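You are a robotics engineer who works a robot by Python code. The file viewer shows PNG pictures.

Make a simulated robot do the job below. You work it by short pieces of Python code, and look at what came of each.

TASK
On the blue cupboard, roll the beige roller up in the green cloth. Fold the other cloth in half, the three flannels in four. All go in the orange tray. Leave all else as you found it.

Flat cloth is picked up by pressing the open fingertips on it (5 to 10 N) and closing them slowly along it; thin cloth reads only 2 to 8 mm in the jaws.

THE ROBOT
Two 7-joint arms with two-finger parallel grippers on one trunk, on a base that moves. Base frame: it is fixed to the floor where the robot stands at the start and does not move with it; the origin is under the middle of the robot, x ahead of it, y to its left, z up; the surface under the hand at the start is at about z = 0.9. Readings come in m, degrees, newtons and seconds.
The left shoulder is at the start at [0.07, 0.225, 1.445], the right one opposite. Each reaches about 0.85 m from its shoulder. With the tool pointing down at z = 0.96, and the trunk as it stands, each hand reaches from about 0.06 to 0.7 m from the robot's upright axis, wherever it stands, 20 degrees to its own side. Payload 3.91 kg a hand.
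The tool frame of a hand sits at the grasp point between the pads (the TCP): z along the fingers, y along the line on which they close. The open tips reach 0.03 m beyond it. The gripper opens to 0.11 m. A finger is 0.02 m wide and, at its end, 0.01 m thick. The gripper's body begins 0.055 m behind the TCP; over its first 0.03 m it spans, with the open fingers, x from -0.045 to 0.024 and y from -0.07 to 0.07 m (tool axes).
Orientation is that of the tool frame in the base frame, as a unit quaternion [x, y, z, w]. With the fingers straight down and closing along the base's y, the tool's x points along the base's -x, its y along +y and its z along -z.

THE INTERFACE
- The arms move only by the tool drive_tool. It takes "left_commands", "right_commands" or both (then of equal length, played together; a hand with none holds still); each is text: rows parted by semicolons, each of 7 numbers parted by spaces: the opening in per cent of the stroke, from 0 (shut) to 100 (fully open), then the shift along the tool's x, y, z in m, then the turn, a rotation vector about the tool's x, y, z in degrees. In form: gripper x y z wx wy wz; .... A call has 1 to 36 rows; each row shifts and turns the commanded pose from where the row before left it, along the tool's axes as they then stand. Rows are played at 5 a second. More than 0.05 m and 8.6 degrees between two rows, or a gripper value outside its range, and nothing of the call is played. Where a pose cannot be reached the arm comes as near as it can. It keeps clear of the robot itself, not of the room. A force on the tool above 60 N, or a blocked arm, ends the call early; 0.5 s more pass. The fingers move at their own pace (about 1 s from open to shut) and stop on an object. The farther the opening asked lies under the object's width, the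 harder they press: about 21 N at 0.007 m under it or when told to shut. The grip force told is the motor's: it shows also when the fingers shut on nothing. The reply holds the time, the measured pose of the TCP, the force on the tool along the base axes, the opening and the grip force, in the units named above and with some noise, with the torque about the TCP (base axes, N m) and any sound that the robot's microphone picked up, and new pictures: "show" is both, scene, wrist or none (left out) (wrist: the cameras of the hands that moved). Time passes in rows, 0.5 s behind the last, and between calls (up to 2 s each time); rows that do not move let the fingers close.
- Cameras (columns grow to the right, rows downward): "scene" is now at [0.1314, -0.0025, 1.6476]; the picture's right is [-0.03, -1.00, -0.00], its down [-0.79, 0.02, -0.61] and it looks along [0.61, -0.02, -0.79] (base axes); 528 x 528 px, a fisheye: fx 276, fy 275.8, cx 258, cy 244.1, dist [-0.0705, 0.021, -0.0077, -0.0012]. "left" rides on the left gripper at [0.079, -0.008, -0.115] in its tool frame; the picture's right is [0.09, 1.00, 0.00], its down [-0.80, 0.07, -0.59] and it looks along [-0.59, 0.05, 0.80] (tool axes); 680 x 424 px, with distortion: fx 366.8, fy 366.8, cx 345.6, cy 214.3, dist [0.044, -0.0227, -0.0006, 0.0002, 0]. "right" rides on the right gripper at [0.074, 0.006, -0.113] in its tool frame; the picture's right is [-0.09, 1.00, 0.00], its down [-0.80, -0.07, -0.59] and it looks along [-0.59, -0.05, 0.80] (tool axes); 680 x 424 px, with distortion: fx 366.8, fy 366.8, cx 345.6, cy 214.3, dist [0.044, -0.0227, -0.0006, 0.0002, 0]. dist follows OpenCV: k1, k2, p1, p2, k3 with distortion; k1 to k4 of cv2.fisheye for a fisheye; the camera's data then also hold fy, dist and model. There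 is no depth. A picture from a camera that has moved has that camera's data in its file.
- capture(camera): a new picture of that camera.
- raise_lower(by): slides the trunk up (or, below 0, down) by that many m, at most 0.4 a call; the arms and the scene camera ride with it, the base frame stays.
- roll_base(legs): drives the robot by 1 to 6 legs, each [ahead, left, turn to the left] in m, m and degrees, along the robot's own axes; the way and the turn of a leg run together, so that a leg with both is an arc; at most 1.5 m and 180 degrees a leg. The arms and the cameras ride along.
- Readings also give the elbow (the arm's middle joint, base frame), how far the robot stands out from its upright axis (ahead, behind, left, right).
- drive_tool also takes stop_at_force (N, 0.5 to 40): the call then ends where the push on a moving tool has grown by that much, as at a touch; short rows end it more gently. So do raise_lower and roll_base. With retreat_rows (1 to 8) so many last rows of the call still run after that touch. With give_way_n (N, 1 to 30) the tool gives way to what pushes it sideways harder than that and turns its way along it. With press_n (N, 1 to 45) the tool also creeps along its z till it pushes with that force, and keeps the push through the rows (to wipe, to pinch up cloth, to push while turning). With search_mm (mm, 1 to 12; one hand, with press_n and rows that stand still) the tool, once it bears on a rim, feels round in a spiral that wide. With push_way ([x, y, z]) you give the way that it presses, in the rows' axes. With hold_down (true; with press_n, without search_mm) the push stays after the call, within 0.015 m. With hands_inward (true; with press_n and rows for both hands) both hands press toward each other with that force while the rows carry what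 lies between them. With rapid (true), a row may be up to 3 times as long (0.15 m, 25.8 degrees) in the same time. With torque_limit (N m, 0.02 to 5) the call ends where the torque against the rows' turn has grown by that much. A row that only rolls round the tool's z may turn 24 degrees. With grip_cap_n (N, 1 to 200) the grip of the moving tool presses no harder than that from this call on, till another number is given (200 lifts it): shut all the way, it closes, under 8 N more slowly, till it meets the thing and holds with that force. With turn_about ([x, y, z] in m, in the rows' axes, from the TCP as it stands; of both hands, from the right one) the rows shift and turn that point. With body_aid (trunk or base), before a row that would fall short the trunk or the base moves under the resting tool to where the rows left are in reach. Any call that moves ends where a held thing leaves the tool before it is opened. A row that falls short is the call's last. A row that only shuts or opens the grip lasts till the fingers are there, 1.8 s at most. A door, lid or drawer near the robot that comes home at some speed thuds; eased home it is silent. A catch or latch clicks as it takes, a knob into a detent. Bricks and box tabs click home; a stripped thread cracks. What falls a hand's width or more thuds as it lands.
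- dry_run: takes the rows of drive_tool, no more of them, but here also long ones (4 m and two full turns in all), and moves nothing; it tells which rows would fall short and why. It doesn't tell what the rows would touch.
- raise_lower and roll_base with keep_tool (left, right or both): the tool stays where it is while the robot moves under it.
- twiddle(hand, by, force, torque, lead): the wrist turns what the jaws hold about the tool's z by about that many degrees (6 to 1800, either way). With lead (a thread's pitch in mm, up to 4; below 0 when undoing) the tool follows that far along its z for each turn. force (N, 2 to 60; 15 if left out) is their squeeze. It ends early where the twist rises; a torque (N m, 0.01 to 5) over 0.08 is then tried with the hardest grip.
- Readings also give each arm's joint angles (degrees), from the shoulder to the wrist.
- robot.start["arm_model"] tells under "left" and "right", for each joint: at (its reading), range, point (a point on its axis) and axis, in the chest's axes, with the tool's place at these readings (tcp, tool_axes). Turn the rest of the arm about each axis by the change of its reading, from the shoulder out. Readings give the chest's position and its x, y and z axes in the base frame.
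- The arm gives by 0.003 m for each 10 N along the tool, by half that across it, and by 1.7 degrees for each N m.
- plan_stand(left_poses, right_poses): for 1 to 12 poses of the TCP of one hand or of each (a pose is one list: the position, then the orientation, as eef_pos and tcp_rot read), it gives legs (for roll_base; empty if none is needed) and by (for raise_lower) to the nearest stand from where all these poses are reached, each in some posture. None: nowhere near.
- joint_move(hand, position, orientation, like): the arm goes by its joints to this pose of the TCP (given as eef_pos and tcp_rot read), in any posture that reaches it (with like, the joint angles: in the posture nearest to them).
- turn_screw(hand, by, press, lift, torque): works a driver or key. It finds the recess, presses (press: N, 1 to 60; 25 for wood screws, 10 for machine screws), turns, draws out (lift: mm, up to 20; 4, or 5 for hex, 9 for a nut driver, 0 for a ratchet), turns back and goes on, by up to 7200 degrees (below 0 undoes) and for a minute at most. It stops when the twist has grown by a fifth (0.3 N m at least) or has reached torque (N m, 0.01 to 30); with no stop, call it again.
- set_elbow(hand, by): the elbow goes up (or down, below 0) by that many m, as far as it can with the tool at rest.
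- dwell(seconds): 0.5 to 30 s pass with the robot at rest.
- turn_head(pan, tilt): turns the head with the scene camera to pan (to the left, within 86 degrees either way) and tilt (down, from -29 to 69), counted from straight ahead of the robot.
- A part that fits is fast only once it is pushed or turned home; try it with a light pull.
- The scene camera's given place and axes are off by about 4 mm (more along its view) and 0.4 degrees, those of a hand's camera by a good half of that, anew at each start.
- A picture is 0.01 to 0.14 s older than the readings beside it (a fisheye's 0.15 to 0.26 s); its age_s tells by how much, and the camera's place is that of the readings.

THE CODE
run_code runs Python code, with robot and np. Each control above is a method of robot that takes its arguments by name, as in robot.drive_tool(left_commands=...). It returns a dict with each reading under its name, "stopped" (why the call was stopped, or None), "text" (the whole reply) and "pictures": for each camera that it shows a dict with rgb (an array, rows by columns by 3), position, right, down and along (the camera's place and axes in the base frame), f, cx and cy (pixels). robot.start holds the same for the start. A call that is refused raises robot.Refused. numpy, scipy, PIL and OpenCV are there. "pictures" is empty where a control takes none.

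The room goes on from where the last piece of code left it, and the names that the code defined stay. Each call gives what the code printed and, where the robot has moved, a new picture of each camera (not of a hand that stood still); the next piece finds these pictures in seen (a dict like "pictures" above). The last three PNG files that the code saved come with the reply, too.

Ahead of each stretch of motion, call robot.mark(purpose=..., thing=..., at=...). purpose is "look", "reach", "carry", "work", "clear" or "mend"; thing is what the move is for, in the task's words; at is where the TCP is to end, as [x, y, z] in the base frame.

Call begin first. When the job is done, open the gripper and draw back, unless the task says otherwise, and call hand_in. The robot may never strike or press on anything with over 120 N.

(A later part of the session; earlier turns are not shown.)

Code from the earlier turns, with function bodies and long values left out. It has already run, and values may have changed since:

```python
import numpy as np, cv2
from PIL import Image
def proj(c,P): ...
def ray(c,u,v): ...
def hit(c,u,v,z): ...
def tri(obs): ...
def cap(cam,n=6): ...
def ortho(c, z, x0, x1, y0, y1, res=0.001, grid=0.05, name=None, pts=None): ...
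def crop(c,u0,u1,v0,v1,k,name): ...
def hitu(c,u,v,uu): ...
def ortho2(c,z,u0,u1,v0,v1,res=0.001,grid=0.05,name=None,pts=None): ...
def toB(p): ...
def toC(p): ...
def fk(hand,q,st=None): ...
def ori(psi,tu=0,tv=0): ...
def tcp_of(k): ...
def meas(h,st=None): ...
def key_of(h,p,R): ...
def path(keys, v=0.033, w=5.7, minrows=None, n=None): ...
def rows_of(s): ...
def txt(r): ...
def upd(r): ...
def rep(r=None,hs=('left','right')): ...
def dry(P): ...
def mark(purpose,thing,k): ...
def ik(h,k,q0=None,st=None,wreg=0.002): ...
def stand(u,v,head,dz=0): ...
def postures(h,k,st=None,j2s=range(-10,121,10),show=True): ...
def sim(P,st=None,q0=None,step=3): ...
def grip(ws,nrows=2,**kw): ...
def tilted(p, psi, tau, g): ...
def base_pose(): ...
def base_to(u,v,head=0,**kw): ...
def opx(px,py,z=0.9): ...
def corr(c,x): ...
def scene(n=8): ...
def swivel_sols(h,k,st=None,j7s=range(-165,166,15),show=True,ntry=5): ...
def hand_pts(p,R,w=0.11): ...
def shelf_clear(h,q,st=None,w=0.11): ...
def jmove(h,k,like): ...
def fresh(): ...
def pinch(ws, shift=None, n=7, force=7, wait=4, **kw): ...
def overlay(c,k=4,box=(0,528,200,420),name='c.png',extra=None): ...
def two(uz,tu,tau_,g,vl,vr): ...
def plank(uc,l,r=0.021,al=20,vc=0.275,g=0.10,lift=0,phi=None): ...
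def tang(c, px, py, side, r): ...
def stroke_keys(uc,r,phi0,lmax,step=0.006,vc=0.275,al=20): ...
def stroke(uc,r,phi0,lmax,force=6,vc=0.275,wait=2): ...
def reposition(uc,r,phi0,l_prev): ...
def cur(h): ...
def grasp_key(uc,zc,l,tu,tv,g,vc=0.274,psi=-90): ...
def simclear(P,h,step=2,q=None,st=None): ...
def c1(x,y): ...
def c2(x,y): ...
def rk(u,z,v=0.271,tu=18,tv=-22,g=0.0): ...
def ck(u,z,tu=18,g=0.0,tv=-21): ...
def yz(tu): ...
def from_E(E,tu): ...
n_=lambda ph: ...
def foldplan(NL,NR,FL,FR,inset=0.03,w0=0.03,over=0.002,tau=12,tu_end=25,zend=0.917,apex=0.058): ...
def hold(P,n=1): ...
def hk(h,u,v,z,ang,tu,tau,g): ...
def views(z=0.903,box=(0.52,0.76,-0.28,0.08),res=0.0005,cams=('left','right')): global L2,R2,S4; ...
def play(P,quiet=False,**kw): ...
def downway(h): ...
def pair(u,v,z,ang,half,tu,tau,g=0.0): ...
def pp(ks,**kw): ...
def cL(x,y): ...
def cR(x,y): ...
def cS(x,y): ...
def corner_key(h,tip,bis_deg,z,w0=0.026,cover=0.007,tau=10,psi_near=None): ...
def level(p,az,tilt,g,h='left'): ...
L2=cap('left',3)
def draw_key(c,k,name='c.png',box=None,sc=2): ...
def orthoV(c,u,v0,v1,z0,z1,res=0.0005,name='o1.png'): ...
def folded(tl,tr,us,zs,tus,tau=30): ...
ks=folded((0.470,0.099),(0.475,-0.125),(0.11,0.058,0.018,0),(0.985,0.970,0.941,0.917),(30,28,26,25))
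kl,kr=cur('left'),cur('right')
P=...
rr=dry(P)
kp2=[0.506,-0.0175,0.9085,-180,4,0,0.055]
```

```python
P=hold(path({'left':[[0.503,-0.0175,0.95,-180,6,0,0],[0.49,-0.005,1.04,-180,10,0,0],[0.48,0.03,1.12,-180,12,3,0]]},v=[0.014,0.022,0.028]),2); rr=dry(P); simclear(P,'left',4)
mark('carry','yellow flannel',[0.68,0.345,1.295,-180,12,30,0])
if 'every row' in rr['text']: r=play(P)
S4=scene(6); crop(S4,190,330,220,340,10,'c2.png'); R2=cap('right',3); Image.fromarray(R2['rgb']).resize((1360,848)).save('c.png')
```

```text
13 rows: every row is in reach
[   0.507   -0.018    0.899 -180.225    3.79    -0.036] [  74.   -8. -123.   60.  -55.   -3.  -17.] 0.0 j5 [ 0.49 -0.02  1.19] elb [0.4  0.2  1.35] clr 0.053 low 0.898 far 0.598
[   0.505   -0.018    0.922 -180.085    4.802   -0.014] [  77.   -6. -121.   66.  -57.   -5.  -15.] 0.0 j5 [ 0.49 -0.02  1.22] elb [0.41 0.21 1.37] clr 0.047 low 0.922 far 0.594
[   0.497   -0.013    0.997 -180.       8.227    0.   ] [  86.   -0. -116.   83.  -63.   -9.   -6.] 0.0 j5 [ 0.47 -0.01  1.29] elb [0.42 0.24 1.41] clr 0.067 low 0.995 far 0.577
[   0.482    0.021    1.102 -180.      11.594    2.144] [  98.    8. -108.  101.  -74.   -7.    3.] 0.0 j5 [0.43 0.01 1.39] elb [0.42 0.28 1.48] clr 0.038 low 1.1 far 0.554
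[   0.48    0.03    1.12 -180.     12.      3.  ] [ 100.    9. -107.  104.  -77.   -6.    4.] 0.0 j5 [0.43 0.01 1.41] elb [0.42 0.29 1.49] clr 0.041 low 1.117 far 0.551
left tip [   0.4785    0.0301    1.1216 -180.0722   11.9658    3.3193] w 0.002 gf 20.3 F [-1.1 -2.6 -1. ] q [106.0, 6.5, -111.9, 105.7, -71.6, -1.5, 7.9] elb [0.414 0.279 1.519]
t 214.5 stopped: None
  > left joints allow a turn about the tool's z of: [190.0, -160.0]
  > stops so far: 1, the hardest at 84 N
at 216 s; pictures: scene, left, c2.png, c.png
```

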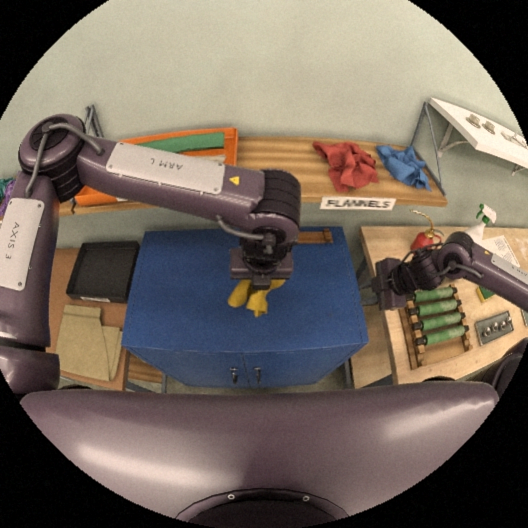

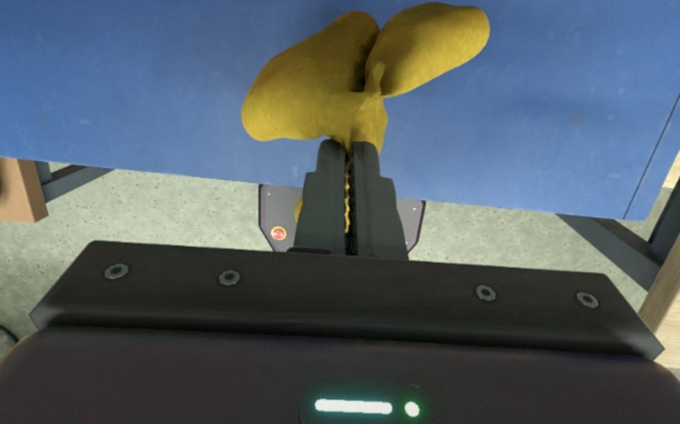

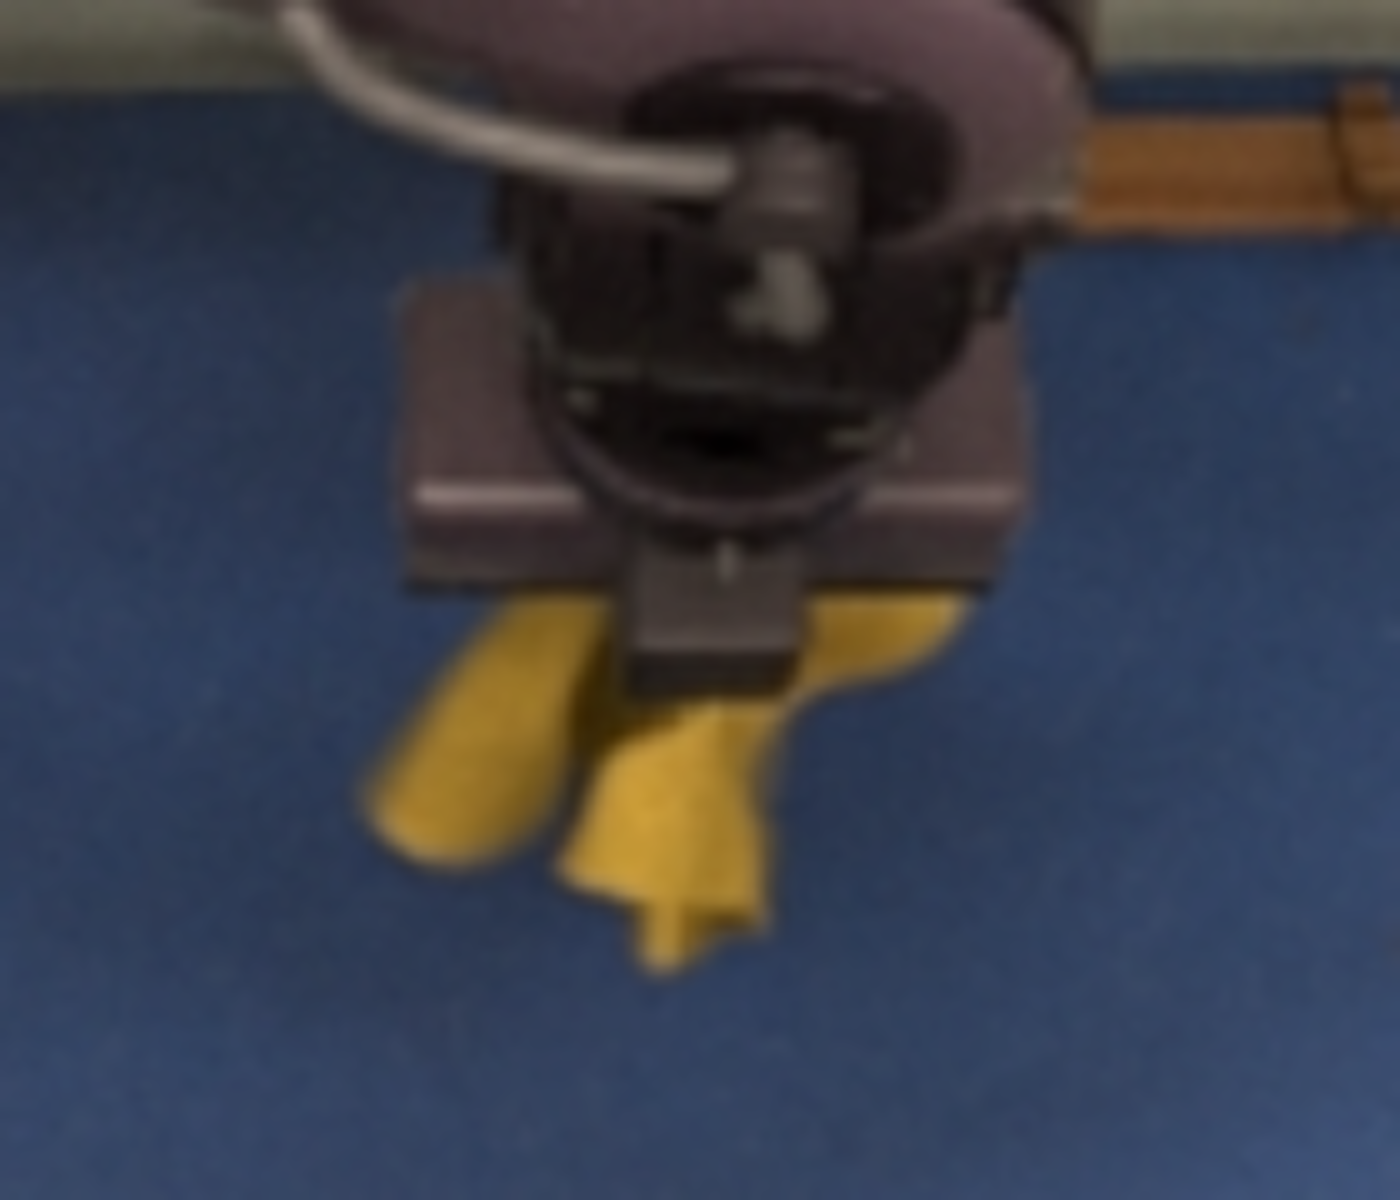

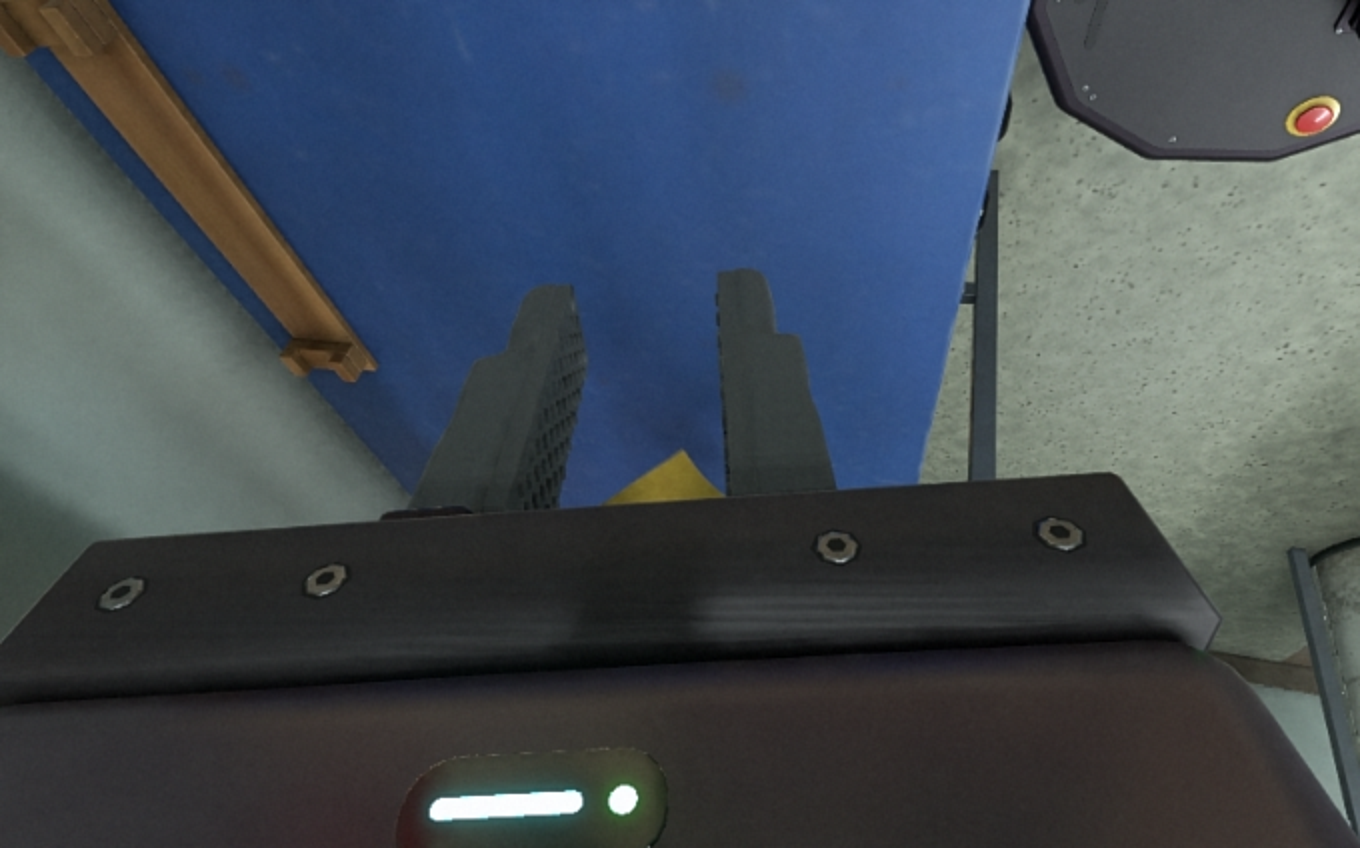

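```python
o=toC(R2['position']); d=toC(ray(R2,682/2-.5,450/2-.5)); print(o,d)
for v_ in (-0.02,0.0,0.03,0.06): print(o+d*(v_-o[1])/d[1])
for px in((660,975),(765,930),(440,865),(365,800),(960,600)):
    print(px,[toC(hit(S4,190+px[0]/10-.5,220+px[1]/10-.5,z)).round(3) for z in (0.92,1.0,1.06)])
```

```text
[ 0.4139 -0.3436  1.1636] [ 0.2442  0.8205 -0.5168]
[ 0.5102 -0.02    0.9598]
[0.5161 0.     0.9472]
[0.5251 0.03   0.9283]
[0.534  0.06   0.9094]
(660, 975) [array([0.476, 0.029, 0.92 ]), array([0.444, 0.03 , 1.   ]), array([0.42, 0.03, 1.06])]
(765, 930) [array([ 0.489, -0.001,  0.92 ]), array([0.455, 0.003, 1.   ]), array([0.43 , 0.005, 1.06 ])]
(440, 865) [array([0.512, 0.091, 0.92 ]), array([0.476, 0.085, 1.   ]), array([0.448, 0.08 , 1.06 ])]
(365, 800) [array([0.533, 0.114, 0.92 ]), array([0.495, 0.105, 1.   ]), array([0.466, 0.098, 1.06 ])]
(960, 600) [array([ 0.596, -0.065,  0.92 ]), array([ 0.55 , -0.054,  1.   ]), array([ 0.516, -0.046,  1.06 ])]
at 216 s; pictures: none, as the robot has not moved
```

```python
ks=[[0.43,0.07,1.125,-180,12,0,0],[0.435,0.09,1.085,-180,14,0,0],[0.50,0.09,1.025,-180,22,0,0],[0.58,0.09,0.965,-180,32,0,0],[0.655,0.09,0.93,-180,38,0,0]]
P=path({'left':ks},v=0.02); rr=dry(P); simclear(P,'left',3)
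mark('mend','yellow flannel',ks[-1])
if 'every row' in rr['text']: r=play(P)
views(0.902,(0.36,0.76,-0.12,0.30),cams=('left',))
```

```text
19 rows: every row is in reach
[   0.479    0.03     1.122 -180.072   11.966    3.319] [ 106.    6. -112.  105.  -71.   -1.    7.] 0.0 j5 [0.42 0.01 1.41] elb [0.41 0.28 1.52] clr 0.043 low 1.119 far 0.55
[   0.431    0.067    1.125 -180.001   11.995    0.046] [ 107.   16. -112.  121.  -70.   -6.   13.] 0.0 j5 [0.38 0.07 1.41] elb [0.4  0.33 1.52] clr 0.091 low 1.123 far 0.501
[   0.438    0.09     1.078 -180.      14.59     0.   ] [ 102.   18. -119.  121.  -65.  -16.    9.] 0.0 j5 [0.38 0.09 1.37] elb [0.41 0.34 1.5 ] clr 0.091 low 1.075 far 0.502
[   0.484    0.09     1.037 -180.      20.164    0.   ] [  98.   16. -124.  112.  -58.  -24.    2.] 0.0 j5 [0.41 0.09 1.32] elb [0.41 0.33 1.47] clr 0.073 low 1.033 far 0.533
[   0.533    0.09     0.998 -180.      26.289    0.   ] [  93.   13. -129.  102.  -50.  -31.   -5.] 0.0 j5 [0.44 0.09 1.27] elb [0.42 0.32 1.45] clr 0.068 low 0.994 far 0.565
[   0.582    0.09     0.964 -180.      32.203    0.   ] [  88.   10. -134.   91.  -40.  -34.  -11.] 0.0 j5 [0.47 0.1  1.22] elb [0.42 0.3  1.42] clr 0.066 low 0.958 far 0.597
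[   0.644    0.09     0.935 -180.      37.17     0.   ] [  83.    5. -137.   75.  -31.  -31.  -18.] 0.0 j5 [0.5  0.1  1.18] elb [0.42 0.28 1.39] clr 0.049 low 0.929 far 0.652
[   0.655    0.09     0.93  -180.      38.       0.   ] [  82.    4. -138.   72.  -30.  -31.  -19.] 0.0 j5 [0.51 0.1  1.18] elb [0.42 0.27 1.39] clr 0.049 low 0.924 far 0.663
left tip [   0.6555    0.0902    0.9307 -179.7844   38.2805    0.0379] w 0.002 gf 21.3 F [-4.1 -3.2 -1. ] q [75.5, 12.0, -124.9, 73.4, -30.3, -37.7, -32.5] elb [0.407 0.31  1.36 ]
t 221.1 stopped: None
  > left joints allow a turn about the tool's z of: [160.0, -290.0]
  > stops so far: 1, the hardest at 84 N
at 221 s; pictures: scene, left, o1.png
```

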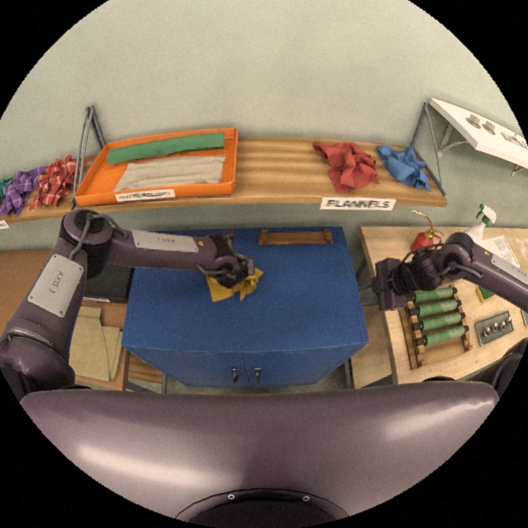

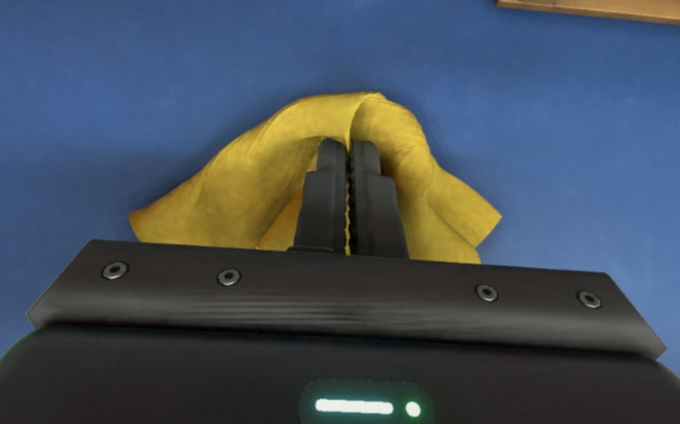

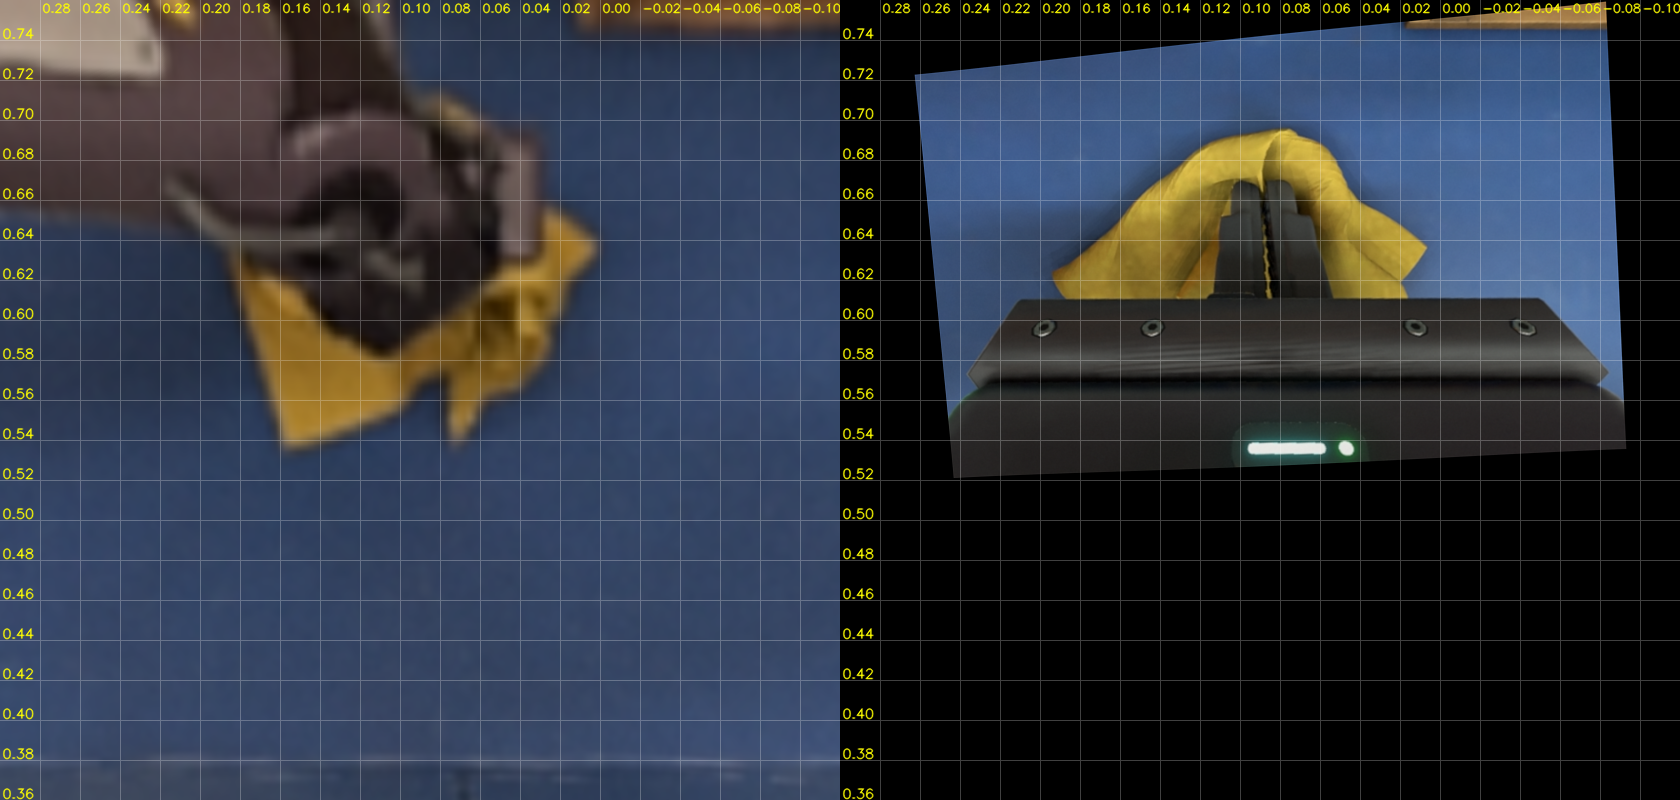

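```python
rep()
views(0.905,(0.46,0.78,-0.08,0.28),0.0005,('left',))
Image.fromarray(cv2.resize(S4['rgb'],None,fx=2.2,fy=2.2,interpolation=cv2.INTER_CUBIC)).save('o2.png')
Image.fromarray(cv2.resize(L2['rgb'],None,fx=2,fy=2,interpolation=cv2.INTER_CUBIC)).save('o3.png')
```

```text
left tip [   0.6555    0.0902    0.9307 -179.7844   38.2805    0.0379] w 0.002 gf 21.3 F [-4.1 -3.2 -1. ] q [75.5, 12.0, -124.9, 73.4, -30.3, -37.7, -32.5] elb [0.407 0.31  1.36 ]
right tip [ 0.4607 -0.2307  1.0602 89.8171 15.1514 17.9141] w 0.0292 gf 0.0 F [ 1.  -1.3 -3.9] q [86.6, 84.2, -111.1, 122.1, -46.1, -6.5, 31.6] elb [ 0.17  -0.483  1.435]
at 221 s; pictures: o1.png, o2.png, o3.png
```

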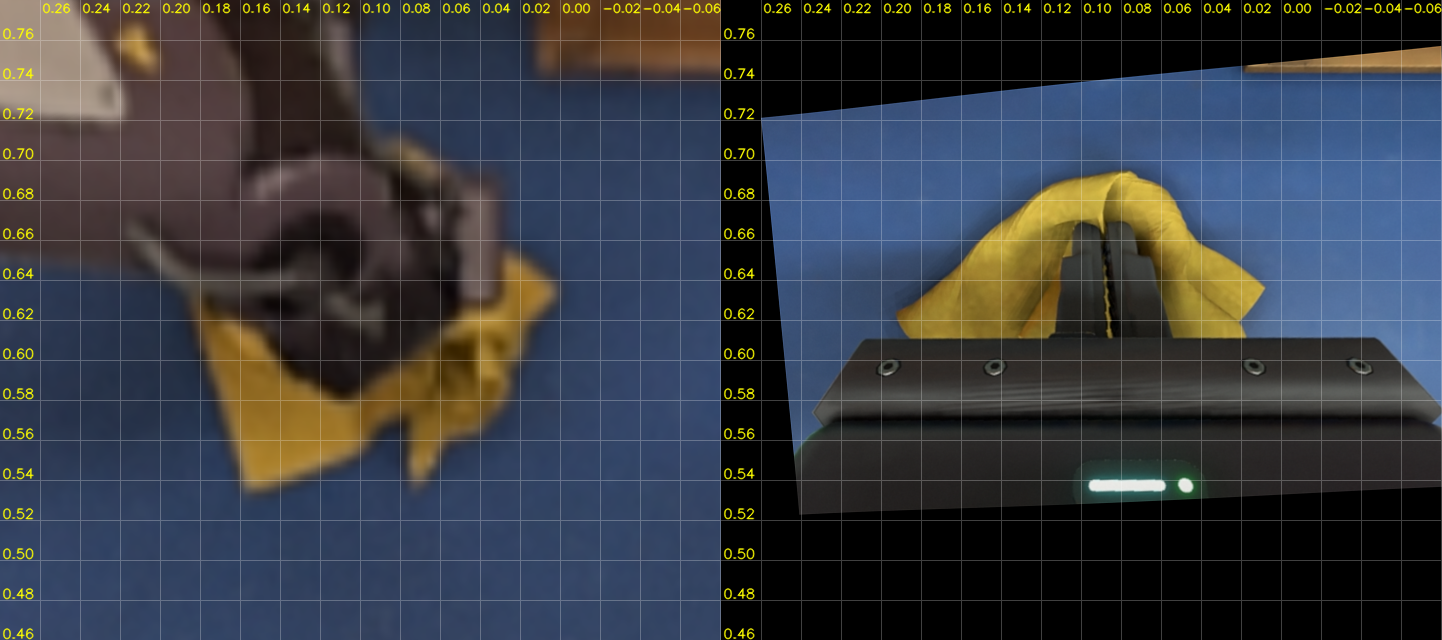

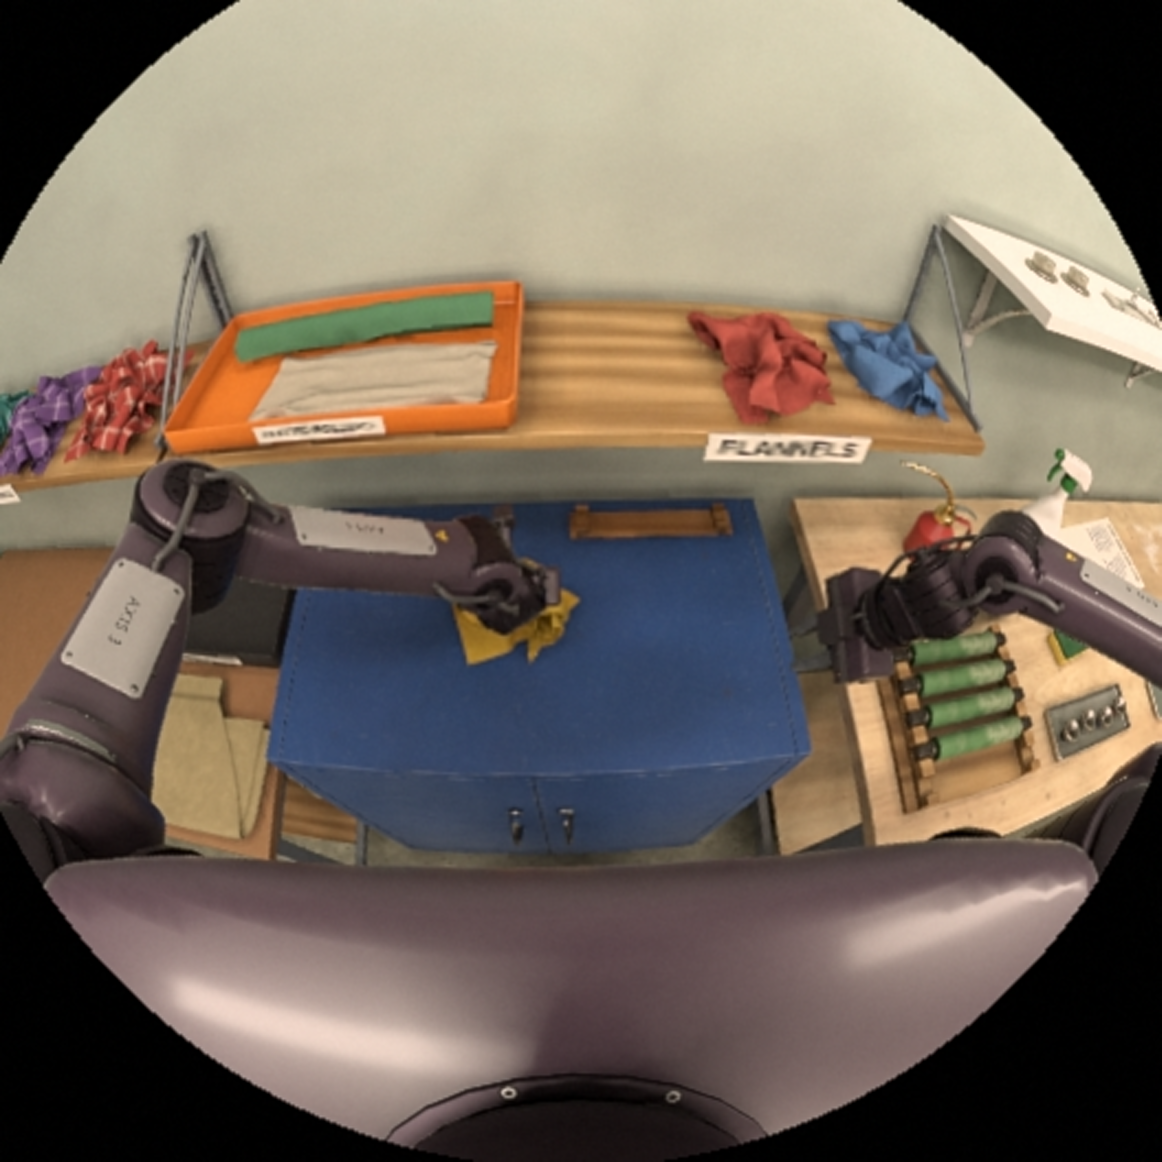

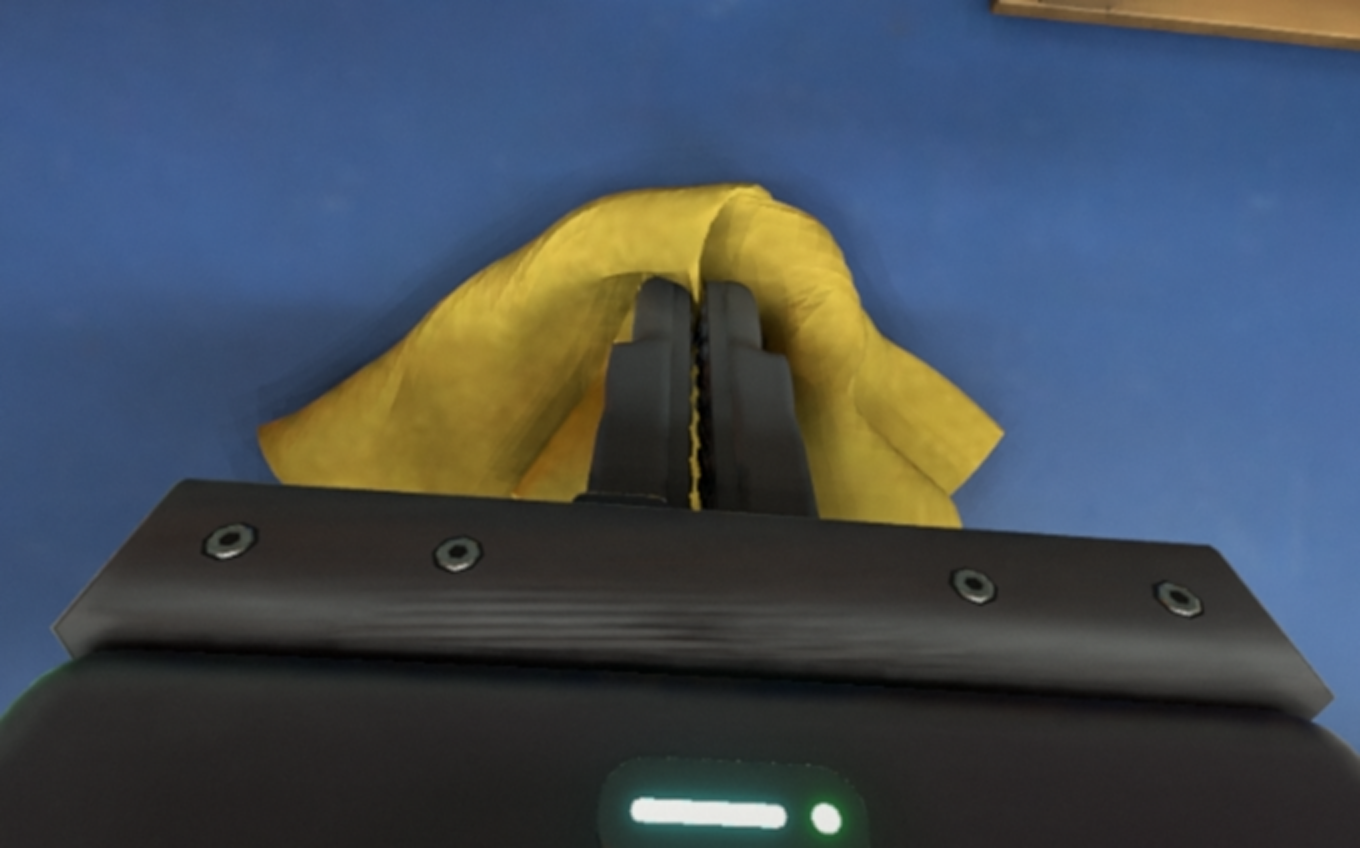

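```python
k0=cur('left')
ka=[0.650,0.090,0.945,-180,37,0,0.03]
kb=[0.62,0.12,0.985,-165,30,-3,0.03]
kc=[0.535,0.20,1.03,-120,14,-14,0.026]
P=path({'left':[ka,kb,kc]},v=0.03,minrows=[3,2,4])
rr=dry(P); q=simclear(P,'left',3)
if 'every row' in rr['text']:
    mark('mend','yellow flannel',kc)
    grip({'left':0.03},1,quiet=True)
    P=path({'left':[ka,kb,kc]},v=0.03,minrows=[2,2,4])
    play(P)
    views(0.905,(0.46,0.78,-0.08,0.28),0.0005,('left',))
    Image.fromarray(cv2.resize(L2['rgb'],None,fx=2,fy=2,interpolation=cv2.INTER_CUBIC)).save('o3.png')
```

```text
15 rows: every row is in reach
[   0.656    0.09     0.931 -179.784   38.28     0.038] [  75.   12. -125.   72.  -30.  -37.  -33.] 0.0 j5 [0.51 0.11 1.17] elb [0.41 0.31 1.36] clr 0.052 low 0.924 far 0.663
[   0.65     0.09     0.944 -180.      37.064    0.002] [  77.   13. -123.   75.  -33.  -37.  -32.] 0.0 j5 [0.51 0.11 1.19] elb [0.41 0.31 1.37] clr 0.04 low 0.938 far 0.658
[   0.621    0.119    0.984 -165.704   30.292   -2.849] [  80.   25. -116.   88.  -41.  -33.  -20.] 0.0 j5 [0.51 0.16 1.24] elb [0.4  0.37 1.39] clr 0.024 low 0.975 far 0.647
[   0.588    0.15     1.005 -148.346   23.699   -6.886] [  80.   37. -110.   97.  -45.  -27.   -6.] 0.0 j5 [0.5  0.21 1.27] elb [0.37 0.43 1.4 ] clr 0.035 low 0.995 far 0.631
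[   0.555    0.182    1.021 -130.621   17.582  -11.309] [  79.   48. -106.  104.  -48.  -19.    8.] 0.0 j5 [0.49 0.25 1.3 ] elb [0.33 0.47 1.4 ] clr 0.05 low 1.012 far 0.605
[   0.535    0.2      1.03  -120.      14.     -14.   ] [  79.   54. -103.  107.  -50.  -14.   17.] 0.0 j5 [0.48 0.28 1.31] elb [0.31 0.49 1.4 ] clr 0.055 low 1.022 far 0.585
left tip [   0.5353    0.2006    1.0289 -119.8071   13.9161  -13.9409] w 0.026 gf 0.0 F [ 1.  -1.  -0.2] q [78.1, 54.4, -102.0, 107.4, -50.7, -14.5, 16.9] elb [0.308 0.497 1.4  ]
t 225.7 stopped: None
  > left joints allow a turn about the tool's z of: [200.0, -160.0]
  > stops so far: 1, the hardest at 84 N
at 226 s; pictures: scene, left, o1.png, o3.png
```

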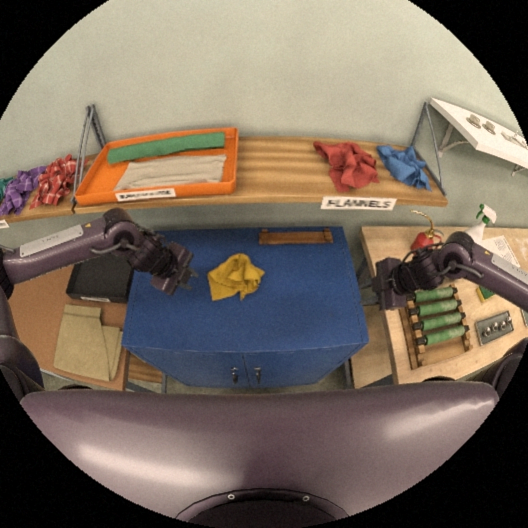

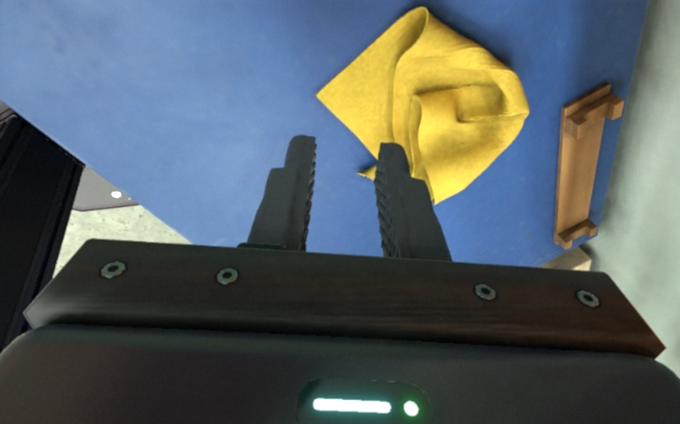

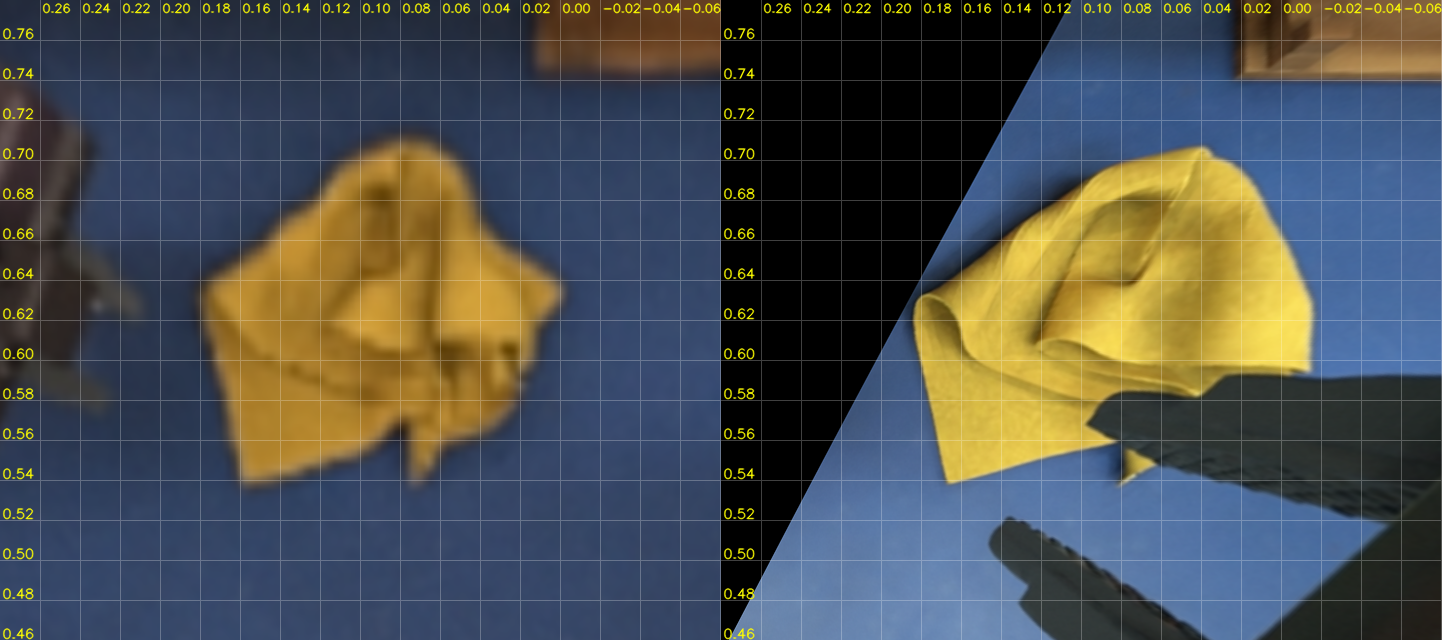

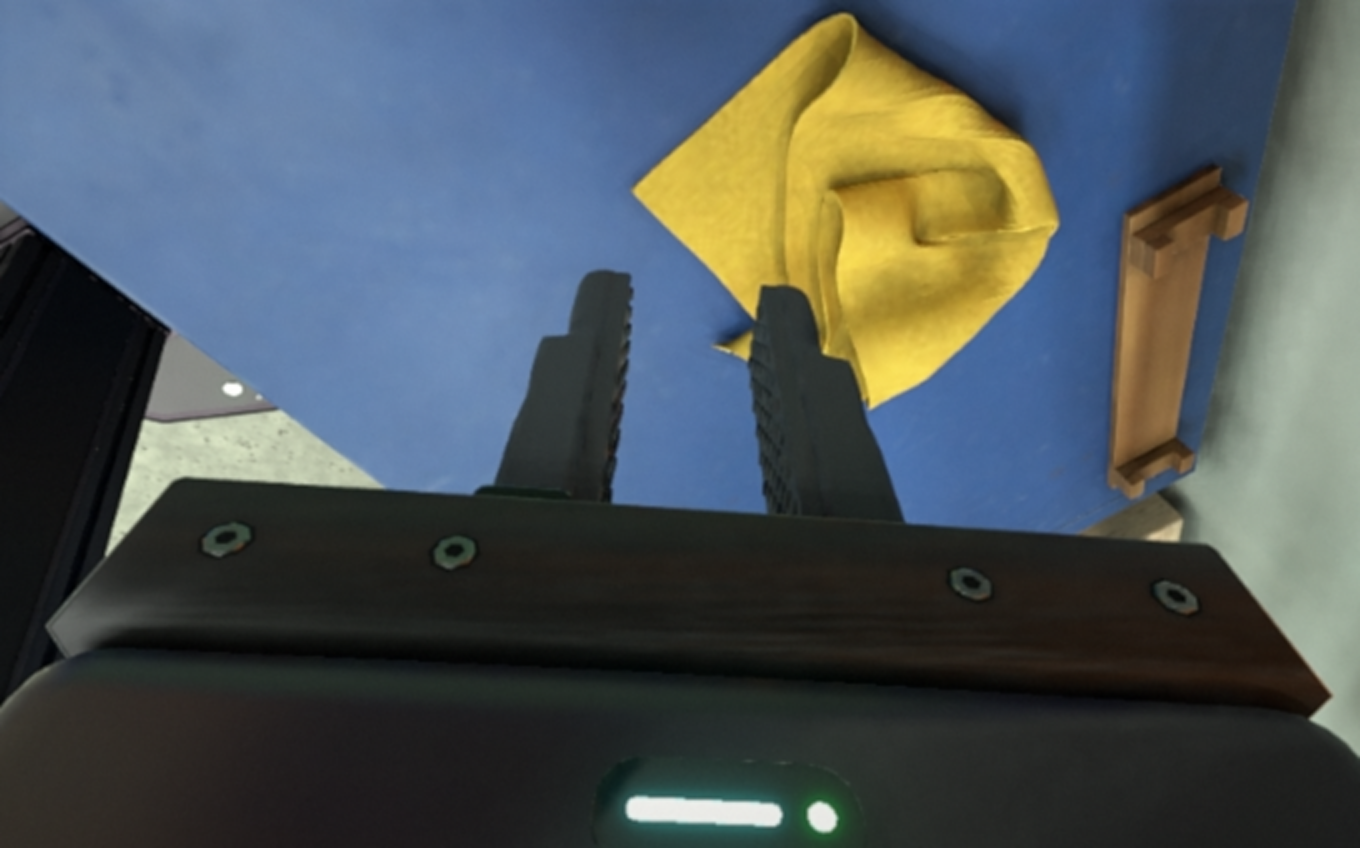

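```python
kr1=[0.49,-0.08,1.04,100,12,20,0.03]
kr2=[0.515,0.02,0.985,115,10,18,0.03]
P=path({'right':[kr1,kr2]},v=0.04)
rr=dry(P); q=simclear(P,'right',3)
if 'every row' in rr['text']:
    mark('reach','yellow flannel',kr2)
    play(P)
    Lold=L2
    views(0.905,(0.48,0.72,-0.06,0.22),0.0004,('right',))
    Image.fromarray(cv2.resize(R2['rgb'],None,fx=2,fy=2,interpolation=cv2.INTER_CUBIC)).save('o3.png')
```

```text
7 rows: every row is in reach
[ 0.461 -0.23   1.06  89.817 15.151 17.914] [  87.   83. -111.  121.  -46.   -6.   32.] 0.0 j5 [ 0.39 -0.33  1.33] elb [ 0.17 -0.48  1.43] clr 0.104 low 1.051 far 0.507
[ 0.482 -0.118  1.047 96.82  12.794 19.736] [  84.   62. -110.  118.  -45.  -11.   41.] 0.0 j5 [ 0.43 -0.23  1.32] elb [ 0.28 -0.44  1.42] clr 0.09 low 1.038 far 0.535
[  0.509  -0.002   1.    111.28   10.438  18.597] [  79.   35. -110.  102.  -44.  -14.   39.] 0.0 j5 [ 0.47 -0.1   1.27] elb [ 0.37 -0.34  1.39] clr 0.059 low 0.99 far 0.567
[  0.515   0.02    0.985 115.     10.     18.   ] [  78.   29. -111.   97.  -44.  -14.   36.] 0.0 j5 [ 0.48 -0.08  1.26] elb [ 0.38 -0.32  1.38] clr 0.051 low 0.976 far 0.573
right tip [  0.5149   0.0196   0.9836 115.007    9.9246  17.7353] w 0.0292 gf 0.0 F [ 1.6 -2.5 -5.1] q [80.3, 29.1, -113.5, 98.2, -42.1, -14.1, 38.0] elb [ 0.388 -0.317  1.391]
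t 228.3 stopped: None
  > right joints allow a turn about the tool's z of: [200.0, -230.0]
  > stops so far: 1, the hardest at 84 N
at 228 s; pictures: scene, right, o1.png, o3.png
```

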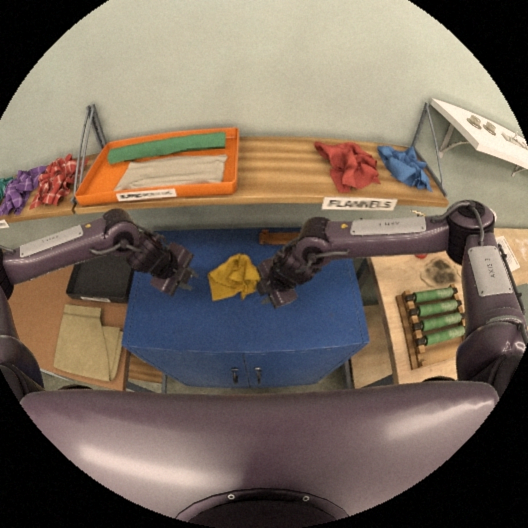

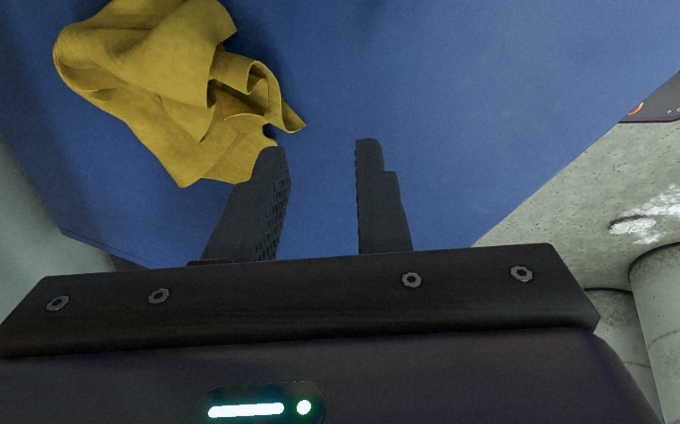

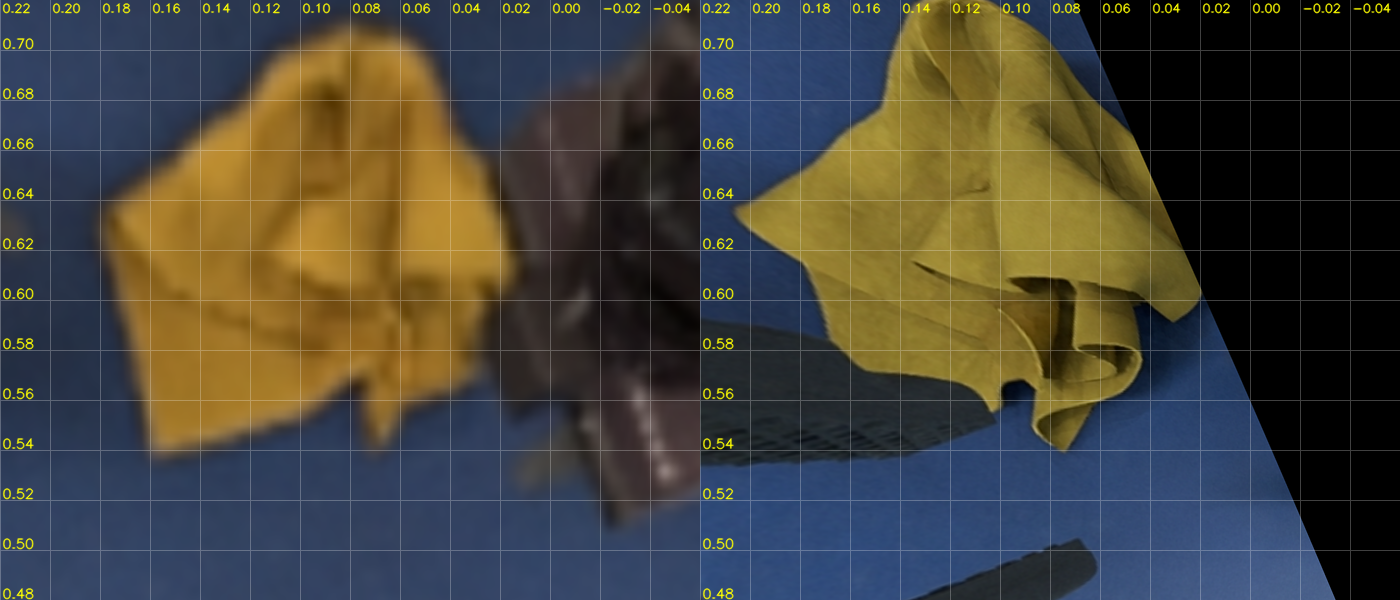

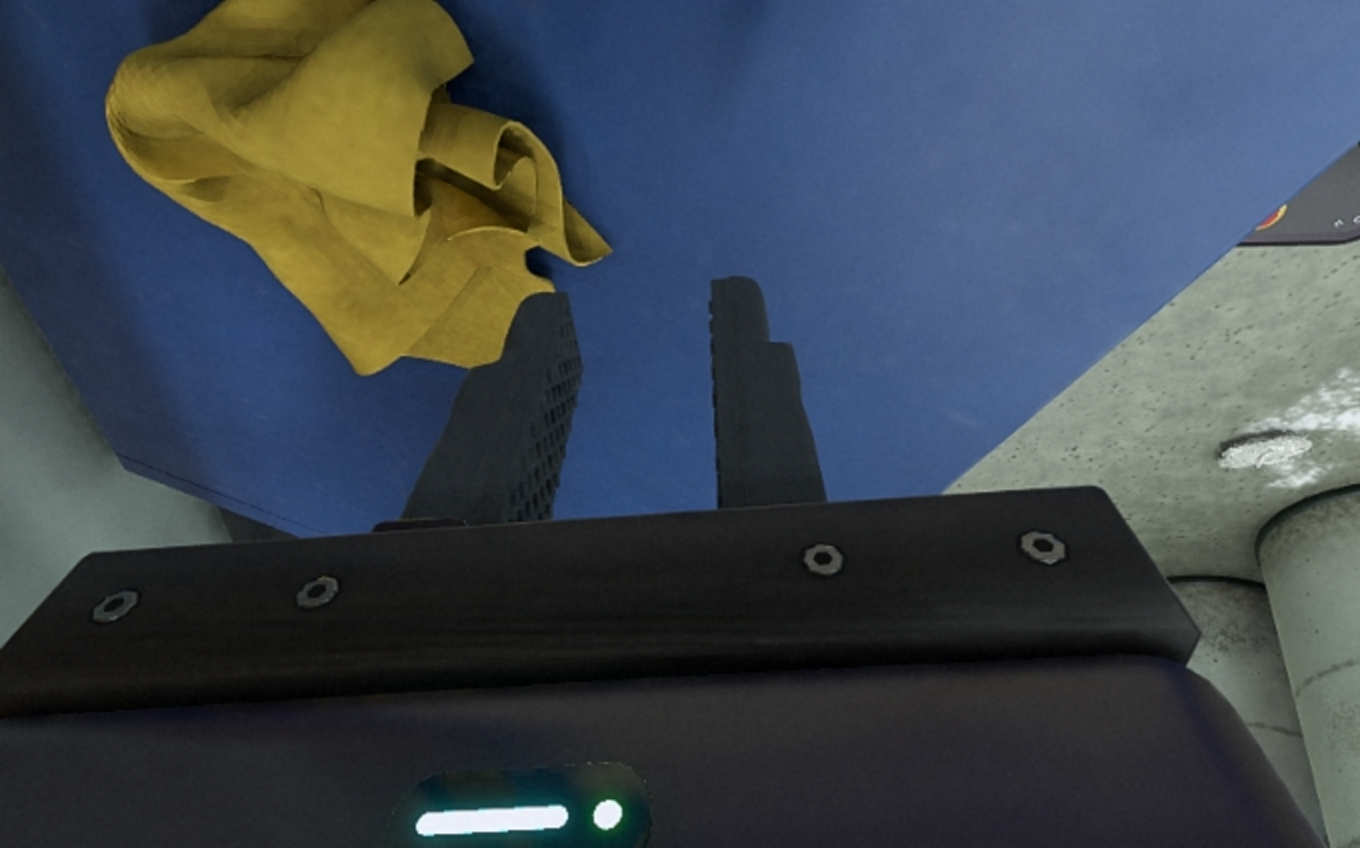

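```python
R2=cap('right',10)
im=R2['rgb'][0:190,170:340].astype(float)
im=np.clip((im/255)**0.75*300,0,255).astype(np.uint8)
Image.fromarray(cv2.resize(im,None,fx=6,fy=6,interpolation=cv2.INTER_CUBIC)).save('o1.png')
L2=cap('left',8)
crop(L2,300,540,0,220,5,'o2.png');
```

```text
at 228 s; pictures: o1.png, o2.png
```

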